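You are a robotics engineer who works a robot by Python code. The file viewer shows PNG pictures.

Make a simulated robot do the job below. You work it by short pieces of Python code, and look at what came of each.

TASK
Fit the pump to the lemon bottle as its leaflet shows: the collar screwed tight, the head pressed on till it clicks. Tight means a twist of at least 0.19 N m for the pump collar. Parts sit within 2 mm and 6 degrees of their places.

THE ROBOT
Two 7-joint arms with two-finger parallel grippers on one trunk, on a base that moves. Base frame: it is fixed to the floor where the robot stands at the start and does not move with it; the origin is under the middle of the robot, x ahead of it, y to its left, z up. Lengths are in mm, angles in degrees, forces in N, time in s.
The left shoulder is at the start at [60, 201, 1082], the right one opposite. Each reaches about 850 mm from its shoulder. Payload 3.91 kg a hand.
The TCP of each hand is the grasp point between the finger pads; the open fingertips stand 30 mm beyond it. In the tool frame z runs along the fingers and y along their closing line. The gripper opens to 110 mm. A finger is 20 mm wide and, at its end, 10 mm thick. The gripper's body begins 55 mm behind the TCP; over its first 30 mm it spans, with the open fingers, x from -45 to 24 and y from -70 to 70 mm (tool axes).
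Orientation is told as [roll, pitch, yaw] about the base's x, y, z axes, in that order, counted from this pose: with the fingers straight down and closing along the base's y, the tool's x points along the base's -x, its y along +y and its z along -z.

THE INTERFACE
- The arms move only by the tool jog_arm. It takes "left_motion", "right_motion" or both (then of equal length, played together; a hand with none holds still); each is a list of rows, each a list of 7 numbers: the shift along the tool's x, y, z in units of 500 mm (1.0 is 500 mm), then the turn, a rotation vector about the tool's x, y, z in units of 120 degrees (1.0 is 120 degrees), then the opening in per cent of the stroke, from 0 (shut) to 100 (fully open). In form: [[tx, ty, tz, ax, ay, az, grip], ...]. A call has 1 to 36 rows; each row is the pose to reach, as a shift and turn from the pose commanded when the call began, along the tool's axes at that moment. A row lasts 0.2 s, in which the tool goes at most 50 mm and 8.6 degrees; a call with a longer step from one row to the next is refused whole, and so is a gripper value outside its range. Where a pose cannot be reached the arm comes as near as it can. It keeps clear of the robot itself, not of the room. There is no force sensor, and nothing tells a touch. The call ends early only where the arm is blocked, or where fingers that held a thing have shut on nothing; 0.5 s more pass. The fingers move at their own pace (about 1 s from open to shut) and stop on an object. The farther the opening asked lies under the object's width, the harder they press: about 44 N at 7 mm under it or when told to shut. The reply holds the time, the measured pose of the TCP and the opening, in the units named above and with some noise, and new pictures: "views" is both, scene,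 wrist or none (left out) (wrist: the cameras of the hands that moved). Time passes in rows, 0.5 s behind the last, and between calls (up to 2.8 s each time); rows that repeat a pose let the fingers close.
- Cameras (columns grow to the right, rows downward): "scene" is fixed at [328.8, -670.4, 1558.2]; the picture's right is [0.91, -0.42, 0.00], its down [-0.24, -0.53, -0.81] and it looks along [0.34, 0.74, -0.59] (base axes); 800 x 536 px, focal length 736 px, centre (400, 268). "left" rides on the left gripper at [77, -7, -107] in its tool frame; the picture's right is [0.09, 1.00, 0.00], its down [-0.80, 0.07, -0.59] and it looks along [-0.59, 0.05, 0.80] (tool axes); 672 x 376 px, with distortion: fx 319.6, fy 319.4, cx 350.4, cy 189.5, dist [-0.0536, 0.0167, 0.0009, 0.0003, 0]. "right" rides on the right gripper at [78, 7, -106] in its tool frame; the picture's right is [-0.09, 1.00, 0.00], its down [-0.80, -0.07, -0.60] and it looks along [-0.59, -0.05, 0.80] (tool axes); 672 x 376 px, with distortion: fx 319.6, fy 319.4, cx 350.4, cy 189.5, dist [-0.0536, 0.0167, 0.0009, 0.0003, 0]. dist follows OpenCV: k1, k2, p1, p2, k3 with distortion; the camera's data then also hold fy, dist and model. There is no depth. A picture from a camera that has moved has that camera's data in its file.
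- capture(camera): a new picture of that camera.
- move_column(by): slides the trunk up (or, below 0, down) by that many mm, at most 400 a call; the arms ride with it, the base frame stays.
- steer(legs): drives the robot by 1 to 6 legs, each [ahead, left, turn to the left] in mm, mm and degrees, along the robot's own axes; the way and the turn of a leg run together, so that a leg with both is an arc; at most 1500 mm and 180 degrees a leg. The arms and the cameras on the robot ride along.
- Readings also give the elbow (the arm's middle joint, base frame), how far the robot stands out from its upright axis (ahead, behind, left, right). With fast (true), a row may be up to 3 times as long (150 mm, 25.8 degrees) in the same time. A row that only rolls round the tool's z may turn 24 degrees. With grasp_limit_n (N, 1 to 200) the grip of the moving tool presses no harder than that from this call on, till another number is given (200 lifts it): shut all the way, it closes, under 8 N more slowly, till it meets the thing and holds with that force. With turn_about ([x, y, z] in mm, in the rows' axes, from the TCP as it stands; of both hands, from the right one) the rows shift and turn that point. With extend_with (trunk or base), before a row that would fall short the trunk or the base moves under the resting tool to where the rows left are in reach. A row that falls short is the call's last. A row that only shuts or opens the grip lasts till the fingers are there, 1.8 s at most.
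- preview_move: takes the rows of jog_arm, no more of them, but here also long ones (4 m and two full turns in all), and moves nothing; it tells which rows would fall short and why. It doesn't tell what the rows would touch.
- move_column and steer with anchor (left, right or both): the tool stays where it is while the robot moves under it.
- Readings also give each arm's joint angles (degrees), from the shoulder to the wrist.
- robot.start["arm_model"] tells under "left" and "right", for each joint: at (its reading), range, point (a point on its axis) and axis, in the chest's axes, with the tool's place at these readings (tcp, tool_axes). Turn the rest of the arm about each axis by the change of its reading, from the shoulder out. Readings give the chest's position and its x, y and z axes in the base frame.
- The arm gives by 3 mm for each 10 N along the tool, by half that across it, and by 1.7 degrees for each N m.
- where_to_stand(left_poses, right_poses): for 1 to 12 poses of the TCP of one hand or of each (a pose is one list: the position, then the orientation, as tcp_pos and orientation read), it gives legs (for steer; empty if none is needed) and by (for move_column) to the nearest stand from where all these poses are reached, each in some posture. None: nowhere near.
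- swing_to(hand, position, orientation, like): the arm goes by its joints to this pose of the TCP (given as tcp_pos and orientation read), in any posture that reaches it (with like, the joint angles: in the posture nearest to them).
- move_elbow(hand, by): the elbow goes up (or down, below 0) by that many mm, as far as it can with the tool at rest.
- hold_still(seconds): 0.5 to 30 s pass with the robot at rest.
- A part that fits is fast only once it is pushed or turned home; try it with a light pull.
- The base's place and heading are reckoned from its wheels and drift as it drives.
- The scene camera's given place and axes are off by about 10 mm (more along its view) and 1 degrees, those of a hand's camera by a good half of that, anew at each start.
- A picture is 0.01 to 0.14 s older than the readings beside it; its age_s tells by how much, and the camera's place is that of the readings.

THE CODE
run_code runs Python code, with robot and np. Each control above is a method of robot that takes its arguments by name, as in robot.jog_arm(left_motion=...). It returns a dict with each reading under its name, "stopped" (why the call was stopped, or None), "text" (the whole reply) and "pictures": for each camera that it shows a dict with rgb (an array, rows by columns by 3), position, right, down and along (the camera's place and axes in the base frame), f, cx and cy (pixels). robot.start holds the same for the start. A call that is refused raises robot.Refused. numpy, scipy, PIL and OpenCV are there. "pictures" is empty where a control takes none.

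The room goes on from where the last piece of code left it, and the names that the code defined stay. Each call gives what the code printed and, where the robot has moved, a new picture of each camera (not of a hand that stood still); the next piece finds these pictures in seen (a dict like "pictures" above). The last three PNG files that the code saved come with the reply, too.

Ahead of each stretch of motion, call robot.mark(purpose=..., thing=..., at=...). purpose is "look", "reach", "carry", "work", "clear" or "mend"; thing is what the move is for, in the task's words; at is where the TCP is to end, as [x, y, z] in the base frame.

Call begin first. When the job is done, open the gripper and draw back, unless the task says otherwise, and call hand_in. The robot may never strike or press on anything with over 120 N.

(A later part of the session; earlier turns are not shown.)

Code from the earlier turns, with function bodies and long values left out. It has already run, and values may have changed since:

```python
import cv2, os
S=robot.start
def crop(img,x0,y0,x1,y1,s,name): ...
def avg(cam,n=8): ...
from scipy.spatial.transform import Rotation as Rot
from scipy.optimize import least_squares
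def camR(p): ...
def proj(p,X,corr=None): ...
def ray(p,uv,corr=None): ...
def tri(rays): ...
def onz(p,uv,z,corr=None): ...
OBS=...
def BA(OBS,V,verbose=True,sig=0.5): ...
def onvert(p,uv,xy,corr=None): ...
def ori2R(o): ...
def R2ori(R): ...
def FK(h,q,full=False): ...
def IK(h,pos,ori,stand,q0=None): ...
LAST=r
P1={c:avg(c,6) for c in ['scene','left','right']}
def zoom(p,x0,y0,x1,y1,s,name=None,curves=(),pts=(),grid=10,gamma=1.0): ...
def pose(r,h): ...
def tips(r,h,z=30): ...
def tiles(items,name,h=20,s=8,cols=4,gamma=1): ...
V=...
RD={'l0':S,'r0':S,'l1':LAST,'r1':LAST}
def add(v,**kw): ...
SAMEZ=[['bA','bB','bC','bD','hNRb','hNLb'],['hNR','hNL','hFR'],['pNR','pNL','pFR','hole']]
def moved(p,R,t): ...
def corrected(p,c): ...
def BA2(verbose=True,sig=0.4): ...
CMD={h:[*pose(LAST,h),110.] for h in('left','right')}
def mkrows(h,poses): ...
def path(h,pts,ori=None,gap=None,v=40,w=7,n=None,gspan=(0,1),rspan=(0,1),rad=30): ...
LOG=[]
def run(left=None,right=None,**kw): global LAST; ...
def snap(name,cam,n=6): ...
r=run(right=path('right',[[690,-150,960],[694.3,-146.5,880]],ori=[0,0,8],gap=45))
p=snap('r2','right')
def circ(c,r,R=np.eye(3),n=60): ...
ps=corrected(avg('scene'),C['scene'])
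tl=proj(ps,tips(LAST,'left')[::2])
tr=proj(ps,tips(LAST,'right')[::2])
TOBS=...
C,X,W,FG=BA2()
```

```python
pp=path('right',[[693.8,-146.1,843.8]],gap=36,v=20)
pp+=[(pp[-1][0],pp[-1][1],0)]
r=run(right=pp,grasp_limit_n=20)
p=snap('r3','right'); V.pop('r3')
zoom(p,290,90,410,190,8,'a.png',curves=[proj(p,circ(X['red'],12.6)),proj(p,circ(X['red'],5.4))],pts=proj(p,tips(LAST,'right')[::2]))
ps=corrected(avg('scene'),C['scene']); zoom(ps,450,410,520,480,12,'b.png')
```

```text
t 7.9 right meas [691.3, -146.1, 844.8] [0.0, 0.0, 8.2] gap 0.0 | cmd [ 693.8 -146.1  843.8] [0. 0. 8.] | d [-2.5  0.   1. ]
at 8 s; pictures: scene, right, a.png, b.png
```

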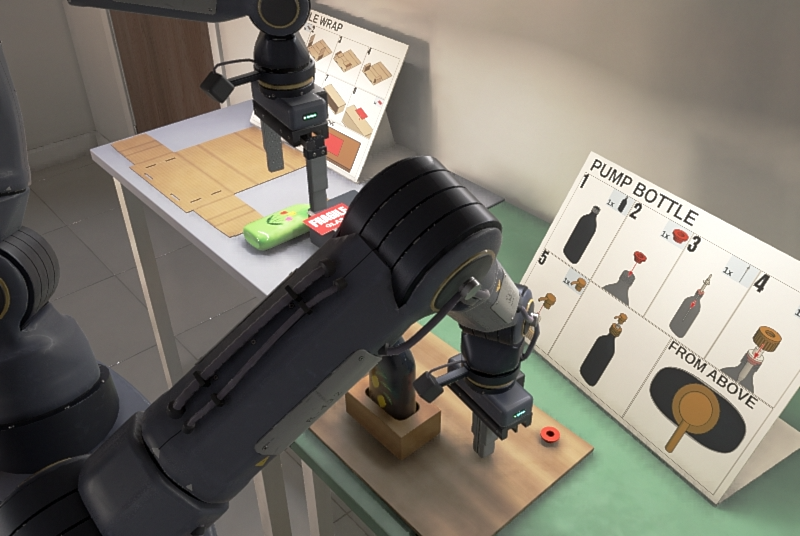

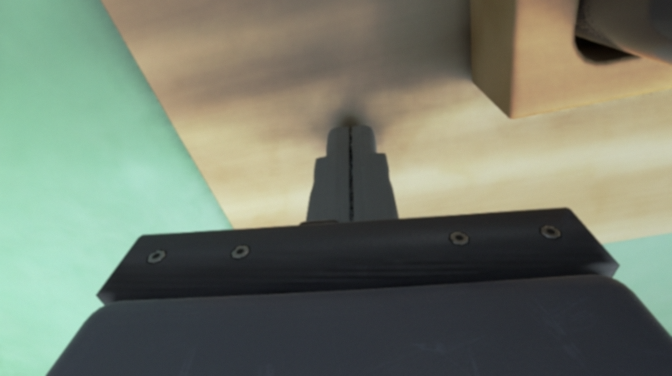

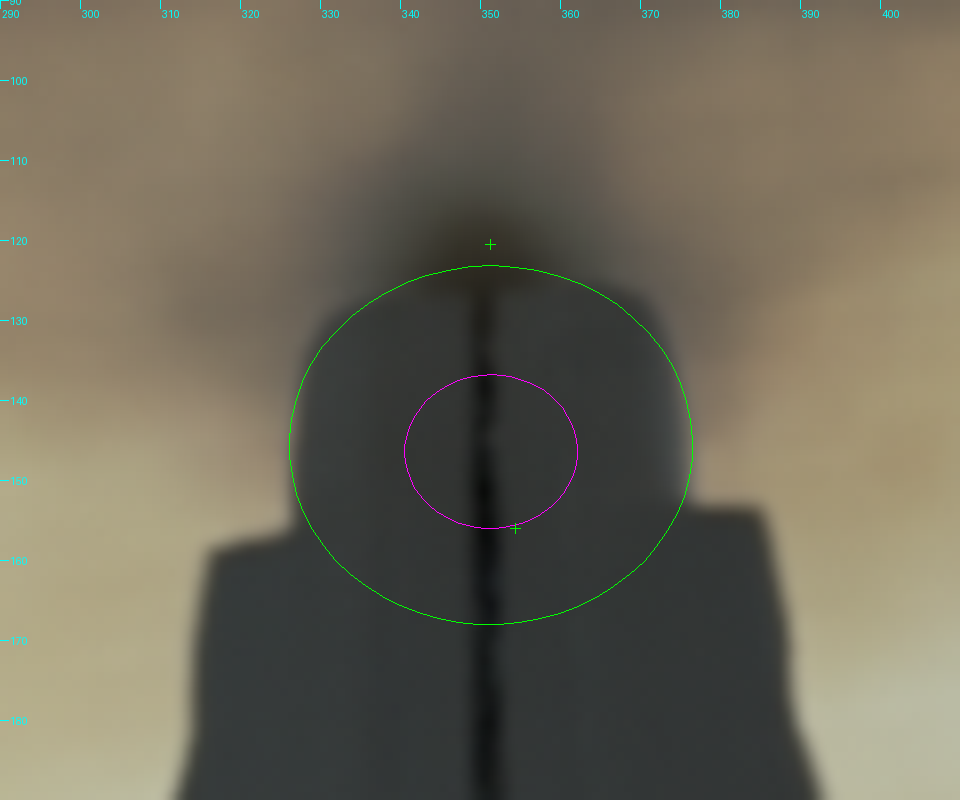

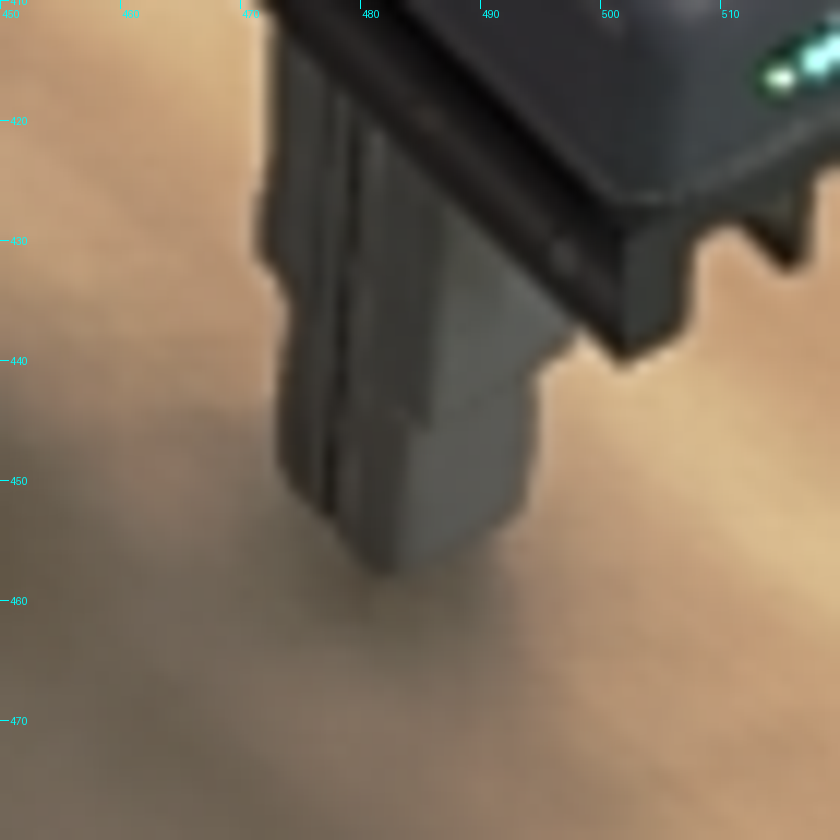

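```python
print(LAST['text'])
TC={}
for h,vs in(('left',['l0','l1']),('right',['r0','r1','r2'])):
    for v in vs:
        t,R=pose(RD[v],h); q=V[v][1]; print(v,R.T@(q['position']-t),np.degrees(Rot.from_matrix(R.T@camR(q)).as_rotvec()))
    t,R=pose(S,h); q=S['pictures'][h]; TC[h]=(R.T@(q['position']-t),R.T@camR(q))
def tcp_from(q,h):
    R=camR(q)@TC[h][1].T; return q['position']-R@TC[h][0],R
q=avg('right'); t,R=tcp_from(q,'right'); print(t,R2ori(R))
ps=corrected(avg('scene',10),C['scene']); zoom(ps,520,410,580,460,16,'a.png')
pl=corrected(avg('left'),C['left']); zoom(pl,110,10,300,190,6,'b.png',pts=proj(pl,np.array([X[k] for k in('neck','hNR','hNL','bC')])))
print(onz(ps,(549.5,435),818.8))
```

```text
time: 7.9
left_tcp_pos: [553.4, 113.4, 1136.0]
left_orientation: [0.0, 0.1, 7.7]
left_finger_gap: 110.3
left_joint angles: [-23.3, 13.6, -4.2, 94.6, -18.3, 79.1, 23.8]
left_elbow: [259.5, 199.4, 1399.1]
right_tcp_pos: [691.3, -146.1, 844.8]
right_orientation: [0.0, 0.0, 8.2]
right_finger_gap: 0.0
right_joint angles: [-7.7, 55.1, 1.5, 88.5, -31.4, 43.9, 32.5]
right_elbow: [525.5, -288.0, 1276.6]
right joints allow a turn about the tool's z of: [200.0, -220.0]
trunk travel left (down, up): [-526.0, 64.0]
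robot x, y, heading: [164.6, -101.2, 8.0]
stands out: [576.0, 287.0, 355.0, 297.0]
chest position: [164.4, -101.6, 1082.1]
chest axes: [[0.9907, 0.136, -0.0021], [-0.136, 0.9907, -0.0002], [0.002, 0.0004, 1.0]]
l0 [  77.41   -8.45 -107.59] [-29.48 -26.88  81.91]
l1 [  77.06   -8.07 -108.17] [-29.47 -26.93  81.76]
r0 [  76.88    8.1  -105.17] [-27.67 -30.17  91.47]
r1 [  76.97    7.24 -103.5 ] [-27.76 -30.25  91.48]
r2 [  78.16    7.6  -106.1 ] [-27.62 -30.09  91.49]
[ 693.67 -147.16  844.81] [-0.12 -0.04  8.06]
[ 783.61 -163.04  818.8 ]
at 8 s; pictures: a.png, b.png
```

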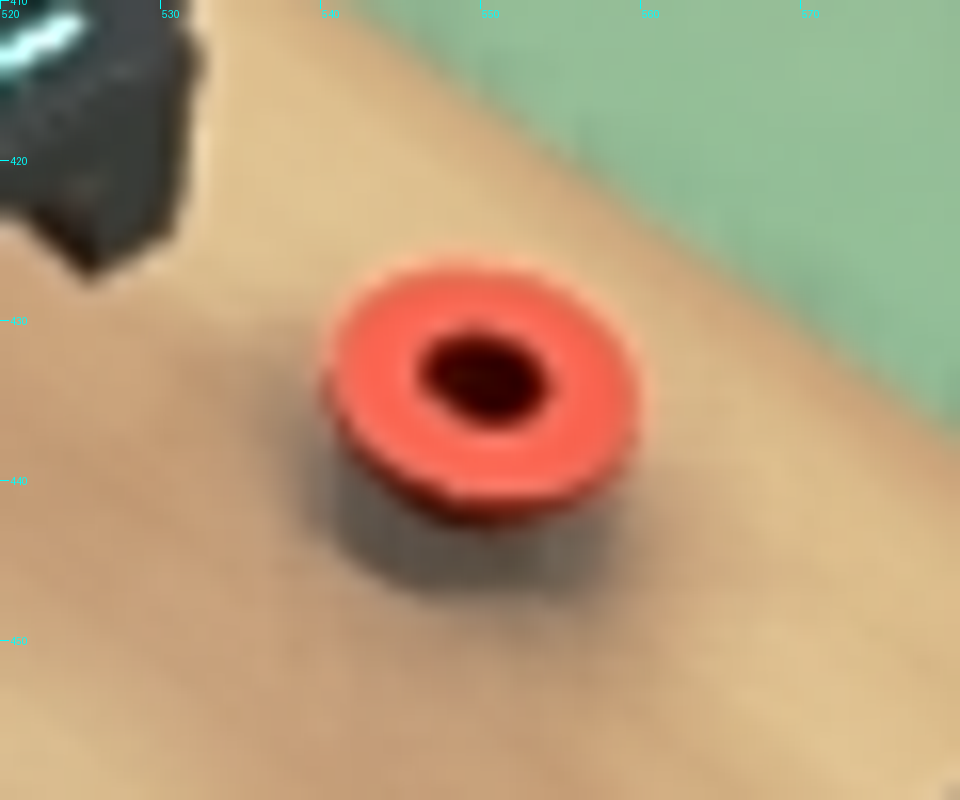

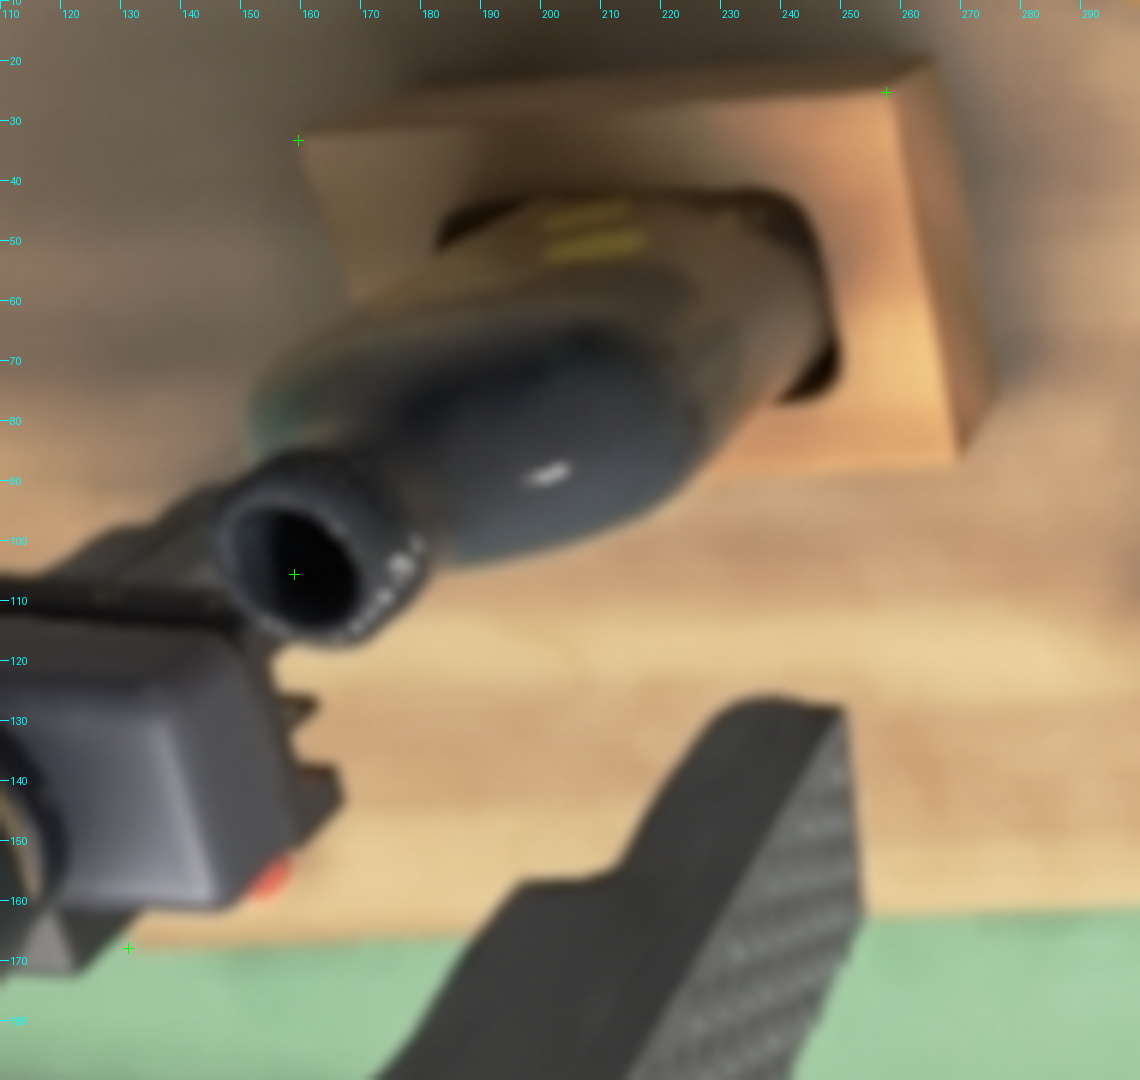

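```python
ql=avg('left'); print(ql['position']-P1['left']['position'],np.degrees(Rot.from_matrix(camR(ql)@camR(P1['left']).T).as_rotvec()))
def shift(a,b,u,v,h=20):
    A=cv2.cvtColor(a['rgb'],cv2.COLOR_RGB2GRAY).astype(np.float32)[v-h:v+h,u-h:u+h]; B=cv2.cvtColor(b['rgb'],cv2.COLOR_RGB2GRAY).astype(np.float32)[v-h:v+h,u-h:u+h]
    cc,M=cv2.findTransformECC(A,B,np.eye(2,3,dtype=np.float32),cv2.MOTION_TRANSLATION,(3,100,1e-5),None,1); return M[:,2]
for k in('pfl','hole','head'):
    a=proj(P1['left'],X[k],C['left'])[0]; b=proj(ql,X[k],C['left'])[0]; print(k,'pred',b-a,'real',shift(P1['left'],ql,int(a[0]),int(a[1])))
for r_,q_ in((S,S['pictures']['right']),(RD['r1'],V['r1'][1]),(RD['r2'],V['r2'][1]),(LAST,q)):
    T,RR=FK('right',r_['right_joint angles']); A=np.array(r_['chest axes']).T
    Rr=camR(q_)@TC['right'][1].T
    print('fk',A@T+r_['chest position'],'read',r_['right_tcp_pos'],'cam',q_['position']-Rr@np.array([78,7,-106]))
print([onz(ps,uv,799.5) for uv in((500.3,319.5),(716.3,504.3))])
print(proj(ps,np.array([693.7,-147,814.8])+ori2R([0,0,8])@np.array([9.55,0,0])))
```

```text
[-1.7  0.  -0.4] [ 0.07 -0.09  0.09]
pfl pred [-0.88  1.  ] real [-0.48  0.24]
hole pred [-0.8   0.78] real [-0.4   0.13]
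head pred [-0.75  0.73] real [-0.33  0.2 ]
fk [ 409.85 -172.17 1143.7 ] read [410.3, -172.2, 1143.2] cam [ 411.41 -171.1  1142.36]
fk [ 591.67 -217.31 1143.95] read [594.1, -217.0, 1143.3] cam [ 595.28 -216.63 1140.94]
fk [ 691.67 -147.15  882.67] read [694.0, -147.3, 880.6] cam [ 693.62 -146.71  880.59]
fk [ 691.32 -146.62  846.87] read [691.3, -146.1, 844.8] cam [ 694.62 -145.92  843.98]
[array([863.47,  89.06, 799.5 ]), array([ 916.5 , -330.22,  799.5 ])]
[[478.24 454.55]]
at 8 s; pictures: none, as the robot has not moved
```

```python
for h,vs,t in(('left',['l0','l1'],[77.5,-7,-107]),('right',['r0','r1','r2'],[77.5,7,-106.])):
    TC[h]=(np.array(t,float),Rot.from_matrix([pose(RD[v],h)[1].T@camR(V[v][1]) for v in vs]).mean().as_matrix())
def camat(q,h,t,R):
    q=dict(q); q['position']=t+R@TC[h][0]; q['right'],q['down'],q['along']=(R@TC[h][1]).T; return q
def fuse(h,q,r,gap=None):
    t1,R1=tcp_from(q,h); t2,R2=pose(r,h); t=(t1+t2)/2; R=Rot.from_matrix([R1,R2]).mean().as_matrix()
    return camat(q,h,t,R),{h+'_tcp_pos':t,h+'_orientation':R2ori(R),h+'_finger_gap':r[h+'_finger_gap'] if gap is None else gap}
for v in list(V):
    h=V[v][0]
    if h!='scene':
        q_,r_=fuse(h,V[v][1],RD[v],None if v=='r2' else 110.); V[v]=(h,q_); RD[v]=r_
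def snap(name,h,gap=None,n=6):
    q_,r_=fuse(h,avg(h,n),LAST,gap)
    if name: V[name]=(h,q_); RD[name]=r_
    p=corrected(q_,C[h]); p['rd']=r_; p['t'],p['R']=pose(r_,h); print(h,'fused',p['t'],R2ori(p['R'])); return p
def toolcam(p,h): return corrected(camat(p,h,np.zeros(3),np.eye(3)),C[h])
BA2.__code__=BA2.__code__
import inspect,types
def patch(co):
    return co.replace(co_consts=tuple(patch(c) if isinstance(c,types.CodeType) else ((.65,.65,.65,.11,.11,.11) if c==(.25,.25,.25,.08,.08,.08) else c) for c in co.co_consts))
BA2.__code__=patch(BA2.__code__)
C,X,W,FG=BA2()
RED=onz(W['s0'],(550.2,433.7),X['red'][2]); print(RED)
robot.mark(purpose='mend',thing='red neck insert',at=[float(RED[0]),float(RED[1]),842])
r=run(right=path('right',[[700,-147,868],[RED[0],RED[1],862]],gap=42,v=30,rad=20))
p=snap('r4','right',42)
zoom(p,280,80,420,190,8,'a.png',curves=[proj(p,circ(RED,12.6)),proj(p,circ(RED,5.4))],pts=proj(p,tips(p['rd'],'right')[::2]))
ps=corrected(avg('scene'),C['scene']); zoom(ps,515,395,585,465,12,'b.png',pts=proj(ps,tips(p['rd'],'right')[::2]))
```

```text
scene [ 5.28  2.58 -9.1   0.4   0.09  0.56] [1.9  2.07 1.86 0.13 0.12 0.09]
left [-8.15 -2.03  1.17  0.11  0.11 -0.74] [0.42 0.59 0.75 0.15 0.13 0.08]
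right [-2.64  6.57 -5.74  0.74  0.59 -0.12] [0.4  0.58 0.79 0.14 0.13 0.08]
odo [ 4.21 -1.85 -0.2 ] fg [-0.51  0.32  0.12] tres [[-0.0, -0.1], [-0.3, 0.5], [0.1, -0.3], [0.2, -0.1], [-0.1, -0.1], [0.1, 0.0], [-0.3, 0.0], [-0.4, -0.3], [-0.1, 0.1], [0.1, 0.1], [-0.1, -0.2], [-0.2, 0.1], [-0.3, 0.0], [-0.2, -0.0], [0.1, -0.1], [0.4, 0.1], [0.1, 0.4], [0.4, 0.1]]
l0 [-0.    0.1  -0.2   0.02  0.   -0.03]
r0 [ 0.11 -0.15  0.3   0.02 -0.    0.01]
l1 [-0.07 -0.1  -0.67  0.03  0.01  0.  ]
r1 [-0.3   0.04  0.2   0.07  0.06 -0.01]
r2 [ 0.24  0.15  0.38  0.   -0.    0.01]
collar [520.72  40.49 828.83] [0.75 0.81 1.37] {'s0': (-0.0, 0.1), 'l0': (-0.0, -0.0), 'r0': (0.1, 0.2)}
head [613.    97.05 831.38] [0.78 0.82 1.38] {'s0': (0.2, 0.2), 'l0': (0.2, 0.2), 'l1': (-0.1, -0.1), 'r1': (0.2, -0.1)}
red [ 693.83 -146.43  819.15] [0.79 0.58 1.39] {'s0': (0.0, -0.1), 'r0': (0.2, -0.1), 'r1': (-0.1, -0.1), 'r2': (-0.1, 0.0)}
bA [465.32 129.24 809.07] [0.78 0.98 1.3 ] {'l0': (-0.6, -0.2), 'r0': (0.4, 0.4), 's0': (-0.2, -0.2)}
bB [ 583.81 -269.48  809.1 ] [0.79 0.75 1.31] {'l0': (-0.2, -0.3), 'r0': (-0.0, 0.9), 'r1': (0.3, -0.1)}
hole [659.48 104.33 898.01] [0.74 0.76 1.12] {'s0': (0.4, 0.0), 'l0': (0.5, -0.5), 'l1': (0.0, 0.0), 'r1': (-0.2, -0.2)}
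hNR [ 593.2  -109.38  851.86] [0.63 0.58 1.16] {'s0': (-0.1, 0.3), 'l0': (-0.2, 0.2), 'r0': (-0.5, 0.1), 'l1': (0.4, 0.1), 'r1': (0.4, 0.1)}
hNRb [ 593.23 -109.33  809.25] [0.64 0.59 1.29] {'s0': (0.1, 0.3), 'l0': (0.3, 0.0), 'r0': (-0.3, -0.9), 'r1': (-0.0, 0.3)}
hFR [660.22 -89.67 851.84] [0.67 0.59 1.17] {'s0': (0.3, 0.1), 'r0': (-0.0, -0.1), 'r1': (-0.3, 0.4), 'r2': (0.2, -0.1)}
tab [414.49 217.04 799.5 ] [0.92 1.27 1.8 ] {'s0': (-0.5, 0.1), 'l0': (-0.0, 0.6), 'r0': (-0.1, -0.2)}
pNR [647.7   82.38 897.85] [0.7  0.72 1.12] {'s0': (-0.3, -0.0), 'l0': (-0.2, 0.1), 'l1': (-0.1, 0.0), 'r1': (0.1, 0.2)}
pNL [637.45 116.32 897.81] [0.71 0.77 1.12] {'s0': (-0.2, -0.6), 'l0': (-0.1, -0.0), 'l1': (-0.4, 0.1), 'r1': (0.1, -0.0)}
pFR [681.33  92.08 897.94] [0.77 0.75 1.12] {'s0': (0.1, -0.2), 'l0': (0.1, -0.5), 'l1': (0.1, -0.2), 'r1': (-0.2, 0.2)}
bC [ 829.67 -198.75  809.11] [1.19 0.83 1.31] {'s0': (0.1, -0.6), 'l1': (-0.0, -0.3), 'r1': (-0.3, -0.1)}
hNL [560.46  -0.17 851.8 ] [0.64 0.69 1.16] {'s0': (-0.1, -0.4), 'l1': (-0.5, 0.1), 'r1': (-0.4, -0.4)}
neck [610.23 -44.83 990.82] [0.53 0.53 0.98] {'s0': (0.2, 0.3), 'l1': (-0.1, 0.2), 'r1': (0.2, -0.2)}
ptop [ 659.46  104.24 1010.66] [0.77 0.7  1.14] {'s0': (-0.1, 0.1), 'l1': (-0.0, 0.1)}
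pfl [659.78 104.26 978.68] [0.68 0.73 1.08] {'s0': (0.0, -0.1), 'l1': (0.0, -0.2), 'r1': (0.0, 0.1)}
hNLb [560.44  -0.29 809.2 ] [0.66 0.7  1.3 ] {'s0': (0.3, 0.3), 'l1': (1.2, 0.3), 'r1': (0.1, -0.2)}
bD [711.87 202.1  809.14] [1.27 1.19 1.31] {'l0': (0.5, 0.4), 'l1': (-0.4, -0.4)}
[ 785.52 -161.14  819.15]
t 9.3 right meas [783.9, -160.8, 864.5] [0.1, 0.0, 7.9] gap 41.8 | cmd [ 785.52 -161.14  862.  ] [0. 0. 8.] | d [-1.62  0.34  2.5 ]
right fused [ 784.47 -160.54  863.62] [0.09 0.02 7.92]
at 9 s; pictures: scene, right, a.png, b.png
```

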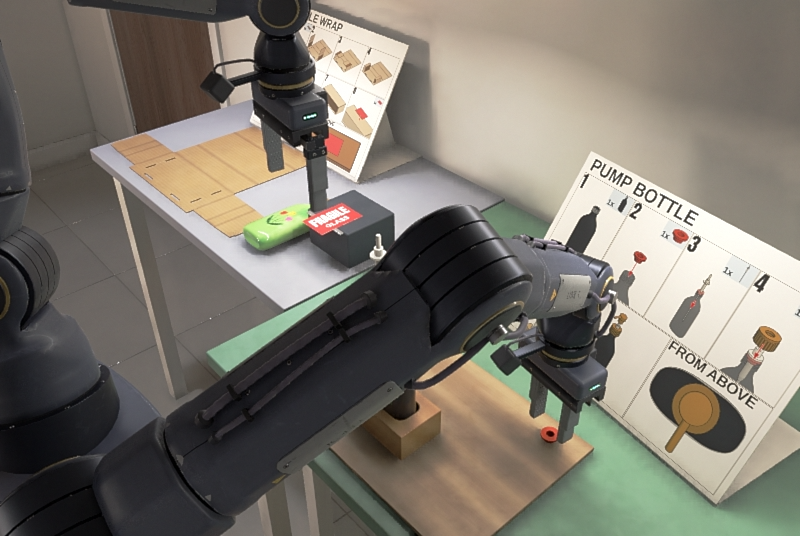

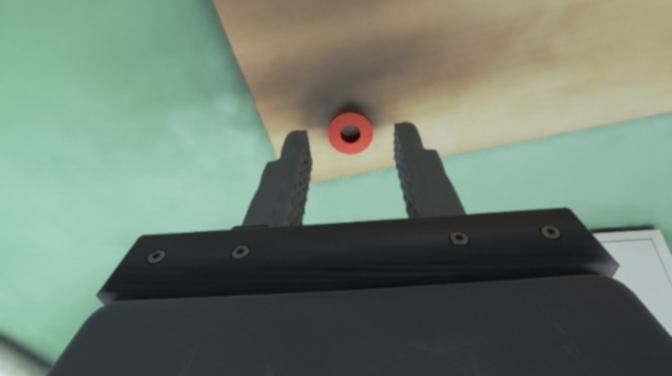

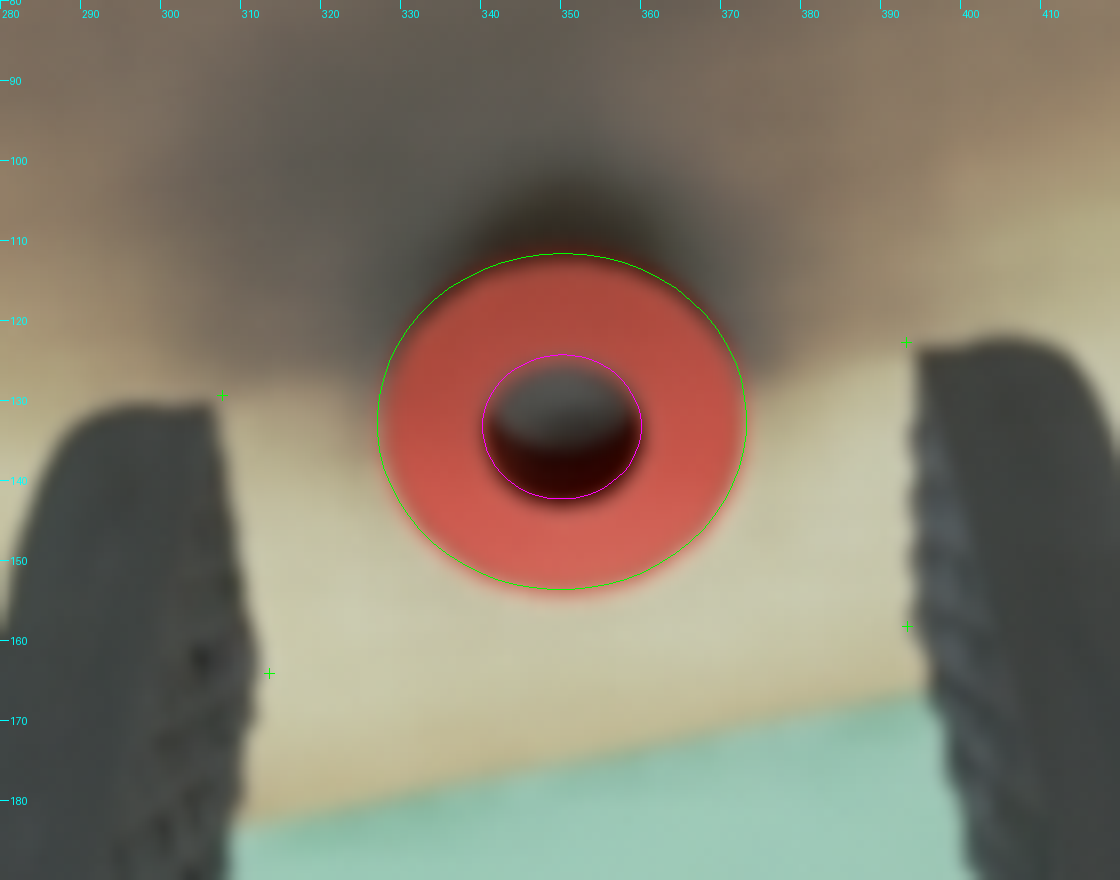

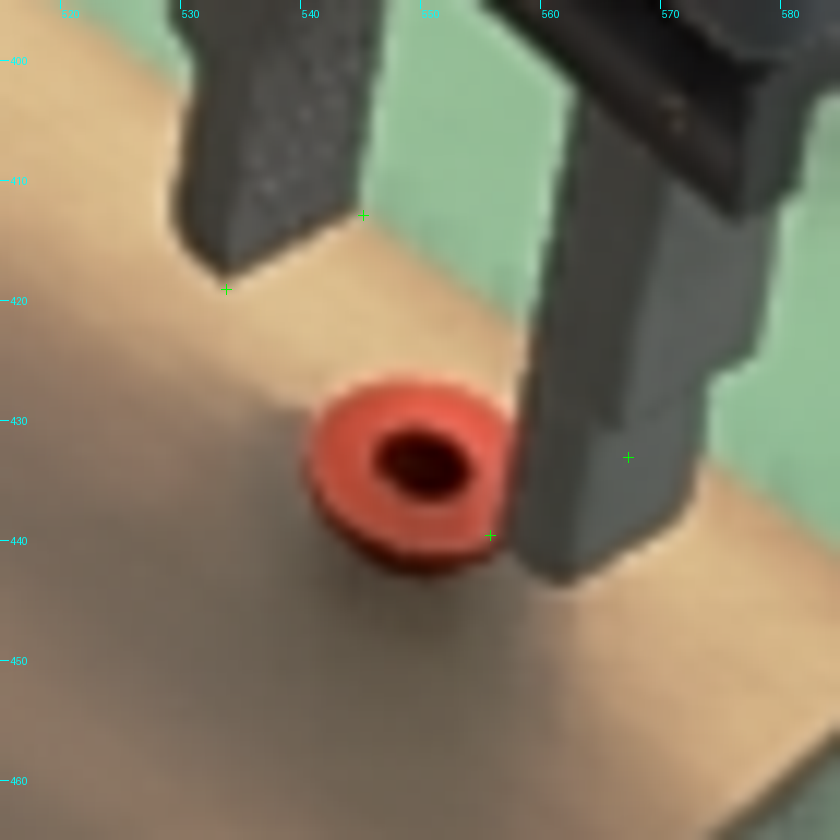

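```python
from scipy.ndimage import map_coordinates, gaussian_filter1d
def chan(p,kind):
    a=p['rgb'].astype(float)
    return {'gray':a.mean(2),'r':a[...,0],'g':a[...,1],'b':a[...,2],'red':a[...,0]-a[...,1],'yel':a[...,0]-a[...,2]}[kind]
def edges(p,uv,kind='gray',sign=0,w=3):
    """uv: closed/open curve; returns nearest strongest edge along the normal (pointing away from the curve's centroid)"""
    tg=np.gradient(uv,axis=0); nr=np.c_[tg[:,1],-tg[:,0]]; nr/=np.linalg.norm(nr,axis=1)[:,None]
    if np.sum((uv-uv.mean(0))*nr)<0: nr=-nr
    s=np.arange(-w-2,w+2.01,.1); out=[];st=[]
    ims=[p['rgb'][...,k].astype(float) for k in range(3)] if kind=='rgb' else [chan(p,kind)]
    for q,n in zip(uv,nr):
        xy=q+s[:,None]*n-.5; g=[gaussian_filter1d(map_coordinates(im,[xy[:,1],xy[:,0]],order=1),6,order=1)*10 for im in ims]
        g=np.linalg.norm(g,axis=0) if (kind=='rgb' or sign==0) else sign*g[0]
        g=np.where(abs(s)<=w,g,-1e9); i=np.argmax(g); out.append(q+s[i]*n); st.append(g[i])
    return np.array(out),np.array(st)
def fitcirc(p,c,r,kind='gray',sign=0,w=3,arcs=((0,360),),fixr=False,R=np.eye(3)):
    """circle in the plane through c with normal R[:,2]"""
    c=np.array(c,float)
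    for it in range(2):
        a=np.linspace(0,360,91); e,st=edges(p,proj(p,circ(c,r,R,91)),kind,sign,w if it==0 else min(w,1.5))
        m=np.zeros(91,bool)
        for lo,hi in arcs: m|=((a-lo)%360<=(hi-lo))
        e=e[m]; P=[]
        for uv in e:
            t,d=ray(p,uv); P.append((R.T@(t+d*np.dot(c-t,R[:,2])/np.dot(d,R[:,2])-c))[:2])
        P=np.array(P); s=least_squares(lambda x:np.r_[np.linalg.norm(P-x[:2],axis=1)-(r if fixr else x[2]),1e-3*(x[2]-r)],[0,0,r],loss='cauchy',f_scale=.2)
        c=c+R@np.r_[s.x[:2],0]; r=s.x[2]
    return c,r,np.median(abs(s.fun)),e
c,rr,e,_=fitcirc(p,RED,5.4,'red',1); print(c,rr,e,proj(p,c))
c2,rr,e,_=fitcirc(p,RED,12.5,'red',-1); print(c2,rr,e,proj(p,c2))
c3,rr,e,_=fitcirc(ps,RED,5.4,'r',1,2); print(c3,rr,e,proj(ps,c3))
add('r4',red2=proj(p,c)[0]); add('s0',red2=proj(ps,c3)[0]); SAMEZ.append(['red','red2'])
TOBS+=[('r4',1,1,'s0',(533.8,418.4)),('r4',-1,1,'s0',(544.7,412.6))]
C,X,W,FG=BA2(False); print(C,X['red2'],X['neck'],X['bC'])
w=W['r4']; pt=toolcam(p,'right')
Rt=camR(w)@camR(pt).T; tt=w['position']-Rt@pt['position']; print('tool',tt,R2ori(Rt),'insert in tool',Rt.T@(X['red2']-tt))
```

```text
[ 786.07 -160.95  819.15] 5.3561133437044335 0.04834502582440159 [[350.53 134.45]]
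[ 785.82 -161.    819.15] 12.562474809412777 0.11099236175573246 [[350.47 134.03]]
[ 785.51 -161.24  819.15] 5.035425328554862 0.028918186089690323 [[550.24 433.75]]
{'scene': array([ 5.05,  2.18, -9.72,  0.37,  0.1 ,  0.56]), 'left': array([-8.18, -2.03,  1.13,  0.11,  0.12, -0.74]), 'right': array([-2.57,  6.59, -5.78,  0.75,  0.57, -0.12])} [ 786.37 -160.84  818.45] [610.26 -44.85 990.7 ] [ 829.94 -198.91  808.73]
tool [ 784.41 -160.44  863.83] [0.1  0.02 7.91] insert in tool [-1.9  -0.74 45.38]
at 9 s; pictures: none, as the robot has not moved
```

```python
def rel(h,d): return CMD[h][0]+CMD[h][1]@np.array(d,float)
def grip(pp,g): return pp+[(pp[-1][0],pp[-1][1],g)]
pp=path('right',[rel('right',[-1.7,-0.5,22.6])],gap=33,v=12)
r=run(right=grip(pp,0),grasp_limit_n=5)
p=snap(None,'right'); pt=toolcam(p,'right')
zoom(pt,290,90,410,200,8,'a.png',curves=[proj(pt,circ([0,0,22.8],12.55)),proj(pt,circ([0,0,22.8],5.35))])
ps=corrected(avg('scene'),C['scene']); zoom(ps,515,395,585,465,12,'b.png',pts=proj(ps,tips(p['rd'],'right')[::2]))
```

```text
t 11.2 right meas [787.5, -160.1, 839.4] [-0.1, 0.0, 7.9] gap 24.6 | cmd [ 787.27 -161.4   839.4 ] [0. 0. 8.] | d [0.23 1.3  0.  ]
right fused [ 787.15 -160.16  839.16] [-0.14  0.08  7.85]
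at 11 s; pictures: scene, right, a.png, b.png
```

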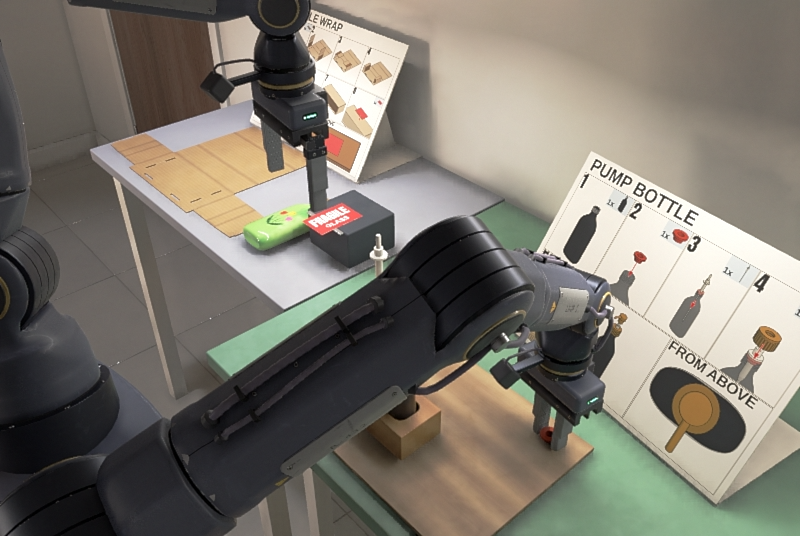

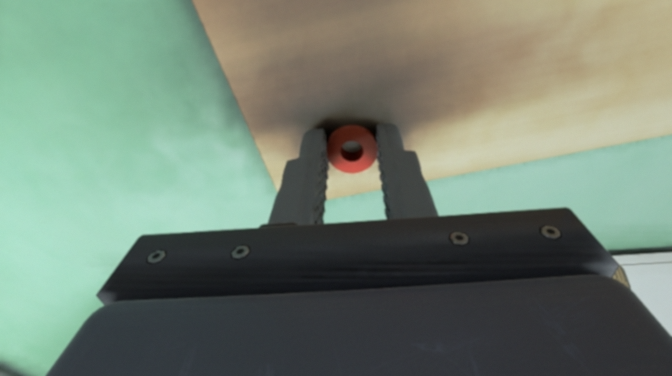

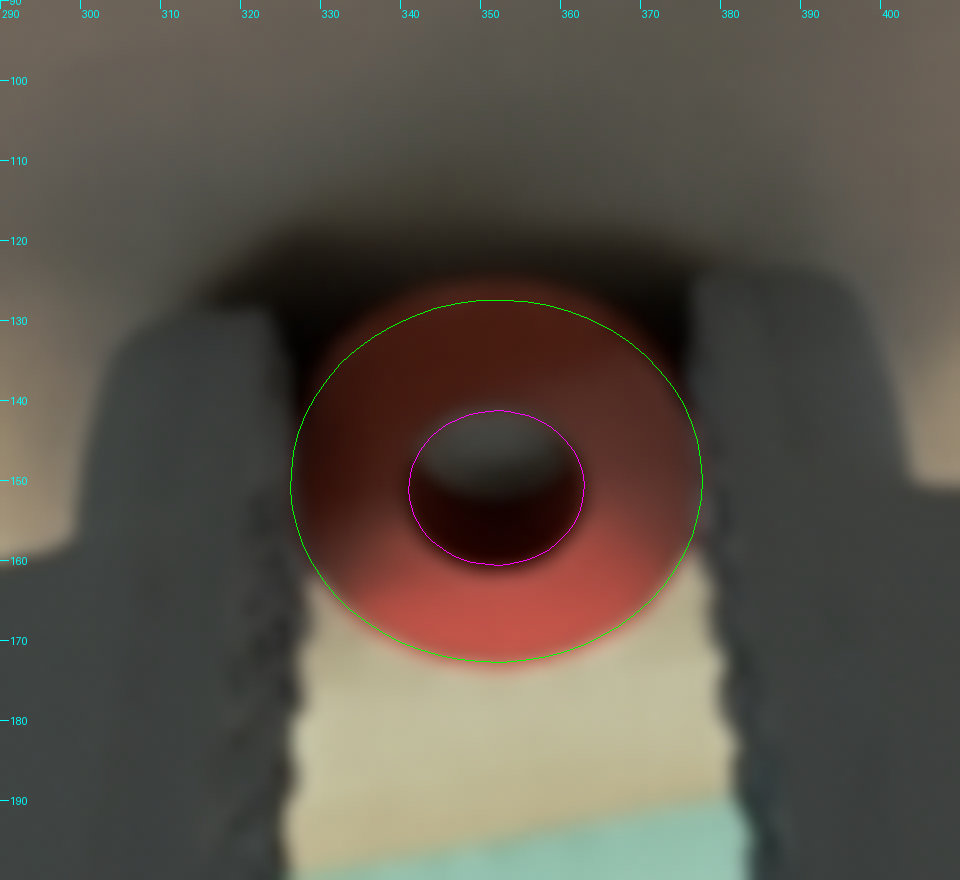

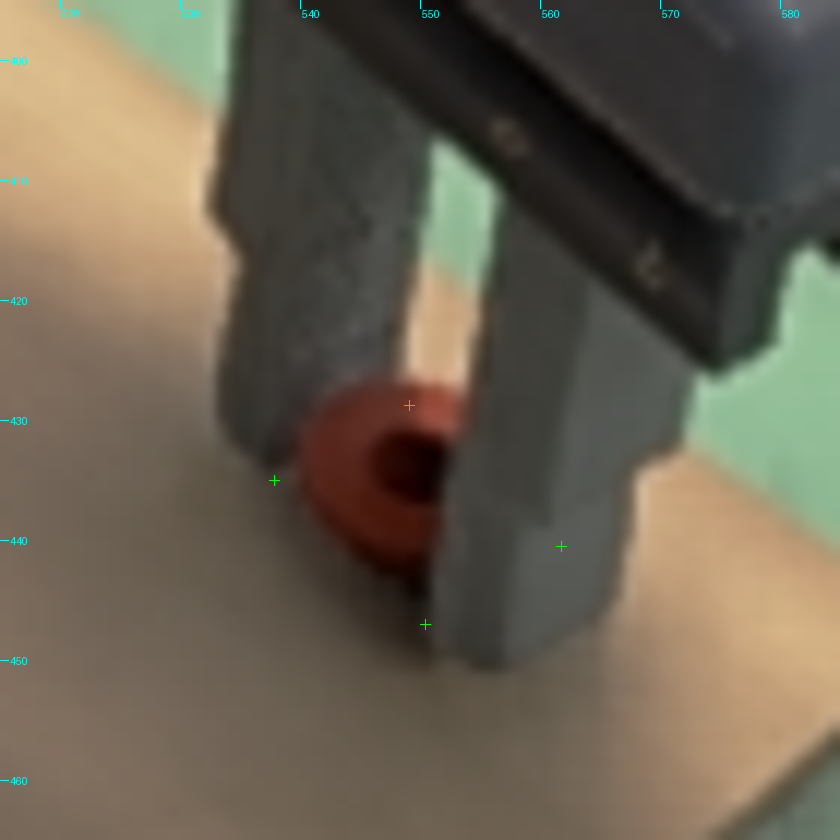

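```python
NECK=X['neck'].copy()
robot.mark(purpose='carry',thing='red neck insert',at=[610.3,-44.8,1020])
r=run(right=path('right',[[775,-153,940],[700,-104,1072],[610.3,-45.4,1070]],rad=60))
p=snap('r5','right',24.6); pt=toolcam(p,'right')
zoom(p,290,50,410,190,8,'a.png',curves=[proj(p,circ(NECK,8.5)),proj(p,circ(NECK,12.5)),proj(pt,circ([0,0,22.8],12.55)),proj(pt,circ([0,0,22.8],5.35))],gamma=.7)
ps=corrected(avg('scene'),C['scene']); zoom(ps,350,250,430,345,11,'b.png',pts=proj(ps,tips(p['rd'],'right')[::2]),gamma=.8)
```

```text
t 13.9 right meas [610.0, -46.3, 1071.1] [-0.1, 0.0, 7.9] gap 24.6 | cmd [ 610.3  -45.4 1070. ] [0. 0. 8.] | d [-0.3 -0.9  1.1]
right fused [ 610.25  -46.56 1070.47] [-0.21  0.    7.85]
at 14 s; pictures: scene, right, a.png, b.png
```

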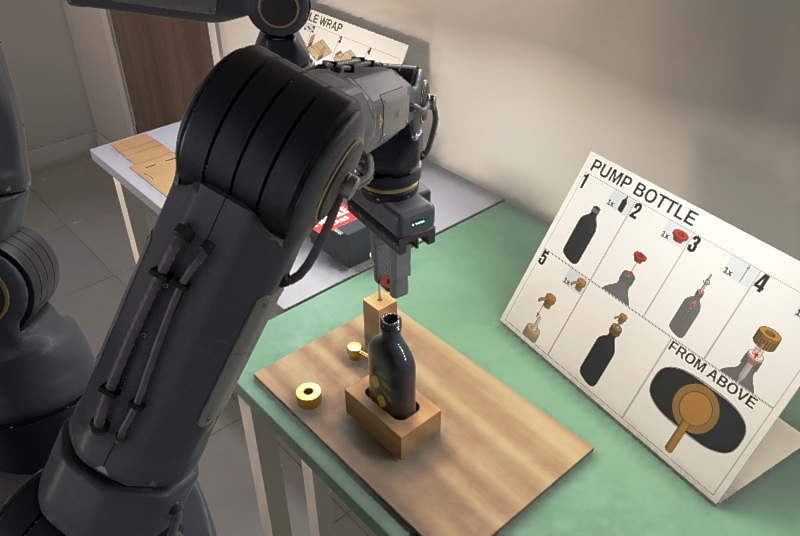

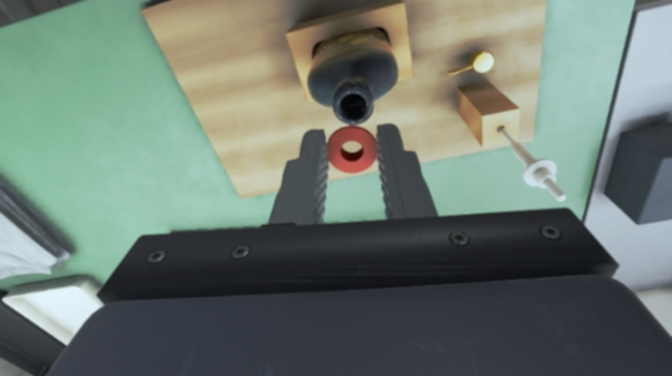

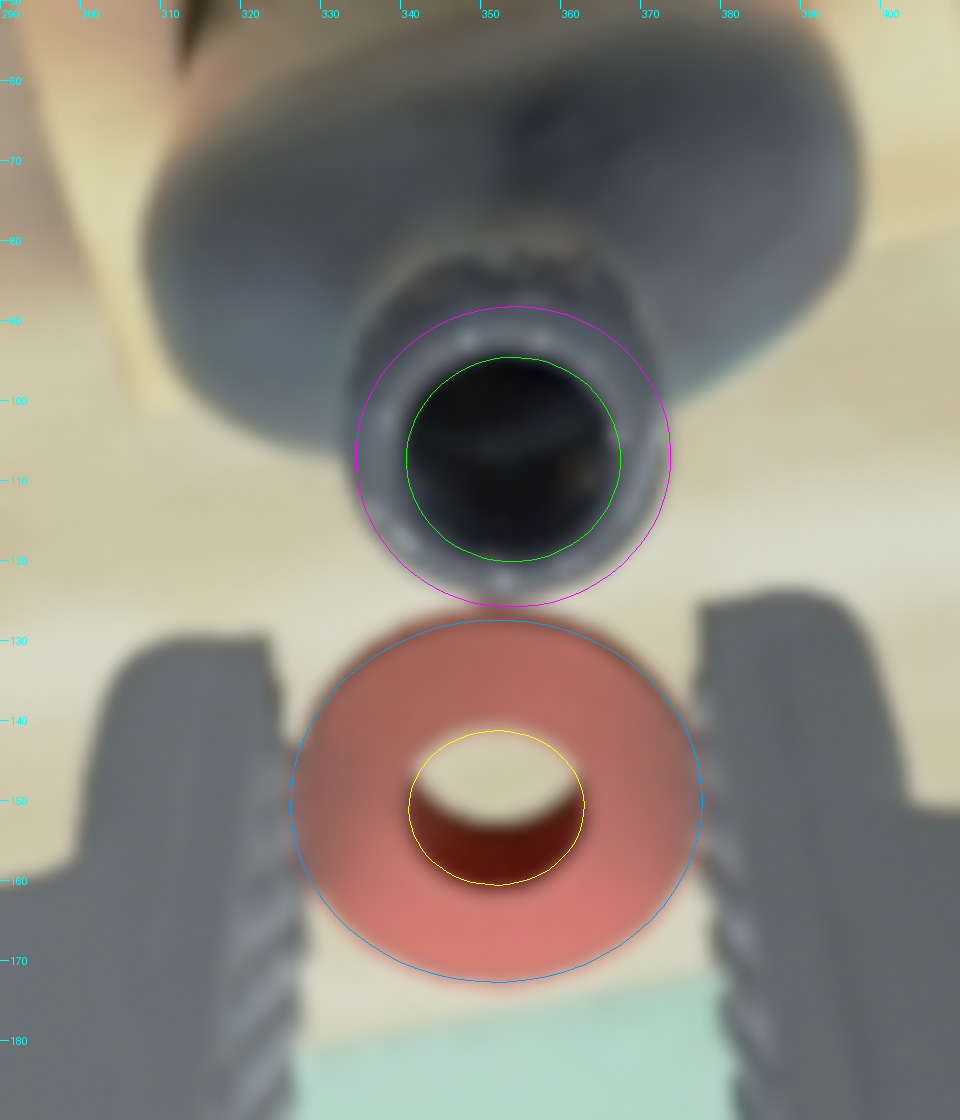

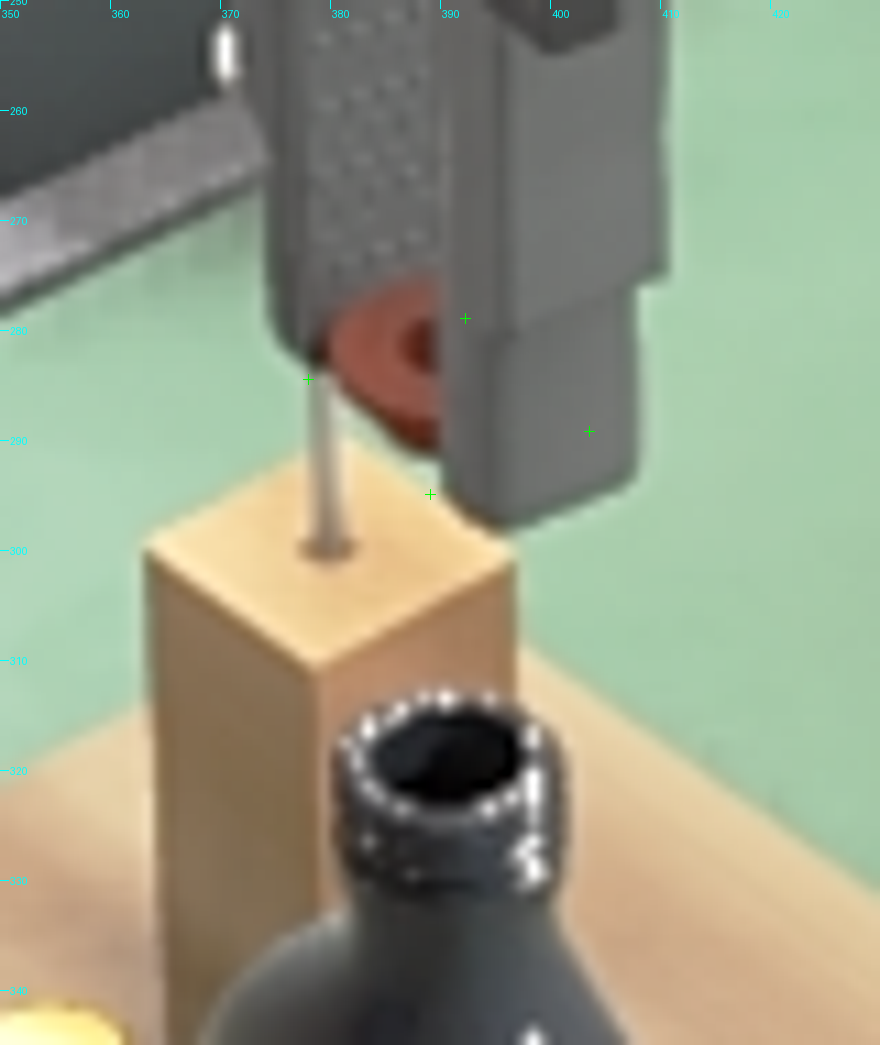

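```python
ks=['bB','bC','hNR','hNL','head','hole','pNR','pNL','pFR','pfl','ptop','bD']
uv=proj(p,np.array([X[k] for k in ks])); print(dict(zip(ks,uv.round(1).tolist())))
tiles([(p,u) for u in uv],'a.png',h=15,s=11)
c,rr,e,_=fitcirc(p,NECK,8.5,'gray',1); print(c,rr,e,proj(p,c)); cn=c
c,rr,e,_=fitcirc(p,NECK,12.5,'r',1,arcs=((-70,-10),(25,80))); print(c,rr,e,proj(p,c))
c,rr,e,_=fitcirc(pt,[0,0,22.8],5.35,'red',1); print(c,rr,e); ci=c
c,rr,e,_=fitcirc(pt,[0,0,32],5.35,'g',-1,arcs=((120,240),),fixr=True); print('lower edge of the hole if z=32',c,rr,e)
c,rr,e,_=fitcirc(ps,NECK,8.5,'gray',1,w=2); print(c,rr,e,proj(ps,c))
```

```text
{'bB': [141.0, 10.2], 'bC': [239.8, 198.1], 'hNR': [286.3, 33.7], 'hNL': [404.2, 2.5], 'head': [483.6, 62.6], 'hole': [500.4, 129.0], 'pNR': [482.3, 116.4], 'pNL': [519.8, 108.5], 'pFR': [482.0, 147.8], 'pfl': [539.7, 173.8], 'ptop': [561.6, 198.2], 'bD': [532.8, 140.7]}
[610.28 -45.32 990.7 ] 8.901121018169981 0.14611230733118497 [[353.43 107.72]]
[609.05 -45.46 990.7 ] 13.099121494579443 0.0716918911866351 [[353.32 105.86]]
[-0.18 -0.07 22.8 ] 5.645103915193269 0.056640938608011115
lower edge of the hole if z=32 [-0.68  0.13 32.  ] 5.35 0.037493612578092694
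[610.27 -45.02 990.7 ] 8.699894299598672 0.20419314679948997 [[390.78 318.74]]
at 14 s; pictures: a.png
```

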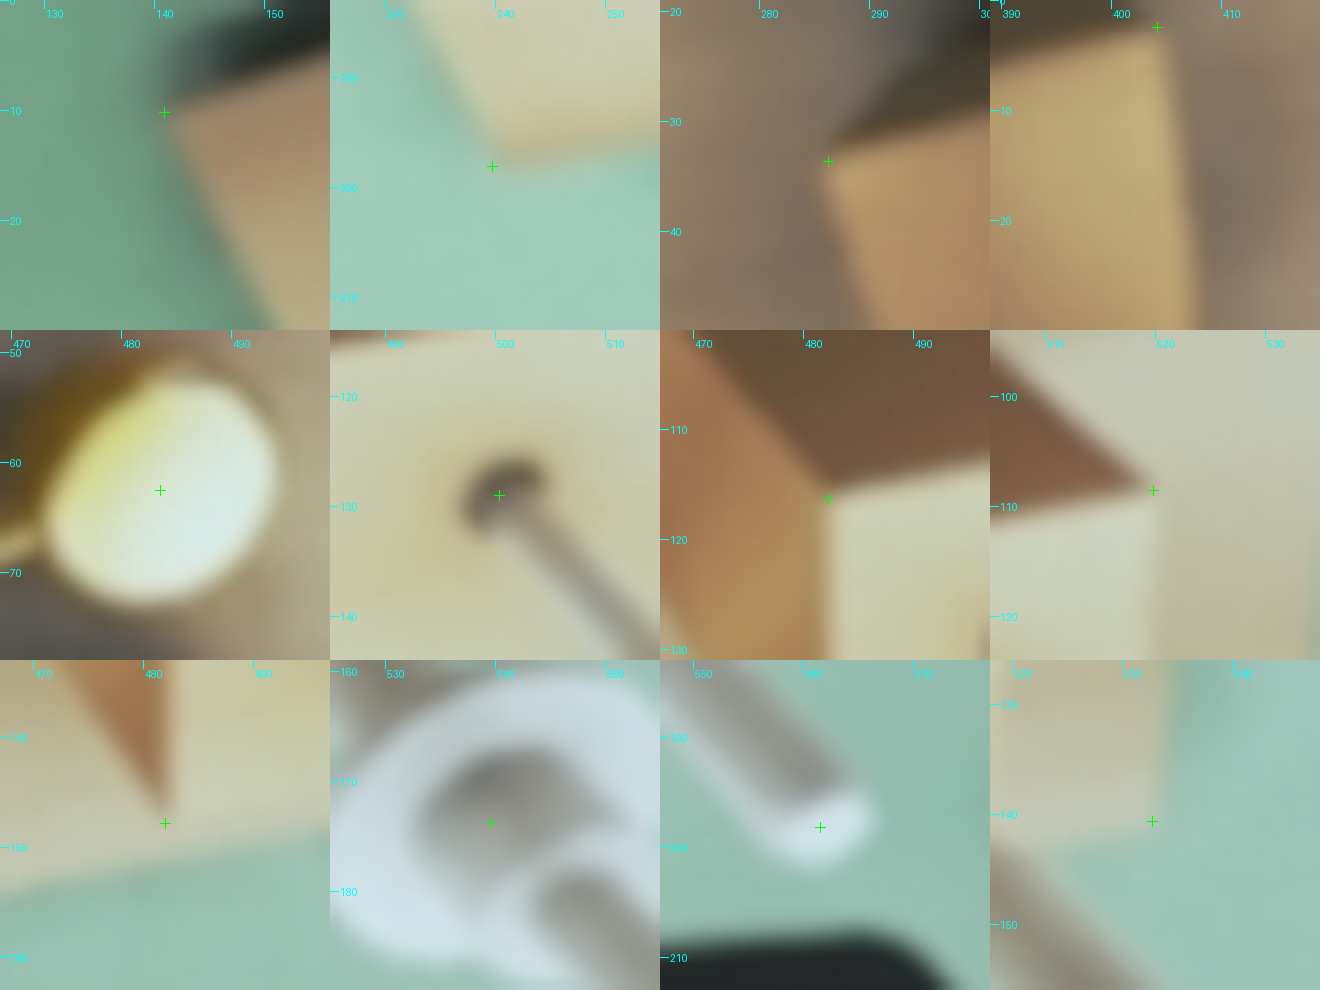

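```python
add('r5',bB=(141,10.2),bC=(239.8,198.2),hNR=(285.8,33.5),hNL=(404.6,2.6),head=(483.5,62.6),hole=(500.8,129.1),pNR=(482.2,116.2),pNL=(520,108.3),pFR=(482.1,148.2),ptop=(561.7,198.5),bD=(532.8,141),neck=(353.4,107.7))
OBS['neck']['s0']=(390.7,318.7)
b=p['t']+p['R']@np.array([-.25,0,32]); d=cn-b; print(d)
tgt=CMD['right'][0]+[d[0],d[1],0]
pp=path('right',[tgt+[0,0,-25],tgt+[0,0,-50.2]],v=11,rad=10)
r=run(right=pp)
p=snap(None,'right'); pt=toolcam(p,'right')
print(fitcirc(pt,[0,0,22.8],5.35,'red',1)[:3])
zoom(p,290,80,410,200,8,'a.png',curves=[proj(p,circ(NECK,8.8)),proj(p,circ(NECK,12.5)),proj(pt,circ([0,0,22.8],12.55)),proj(pt,circ([0,0,22.8],5.35))],gamma=.7)
ps=corrected(avg('scene'),C['scene']); zoom(ps,355,280,425,350,14,'b.png',gamma=.7)
```

```text
[ -0.24   1.32 -47.77]
t 15.6 right meas [609.5, -45.1, 1023.4] [0.0, -0.1, 7.9] gap 24.6 | cmd [ 610.06  -44.08 1019.8 ] [0. 0. 8.] | d [-0.56 -1.02  3.6 ]
right fused [ 609.11  -45.15 1022.83] [-0.07 -0.06  7.87]
(array([-0.55, -0.12, 22.8 ]), np.float64(5.433232434583196), np.float64(0.06902111023973401))
at 16 s; pictures: scene, right, a.png, b.png
```

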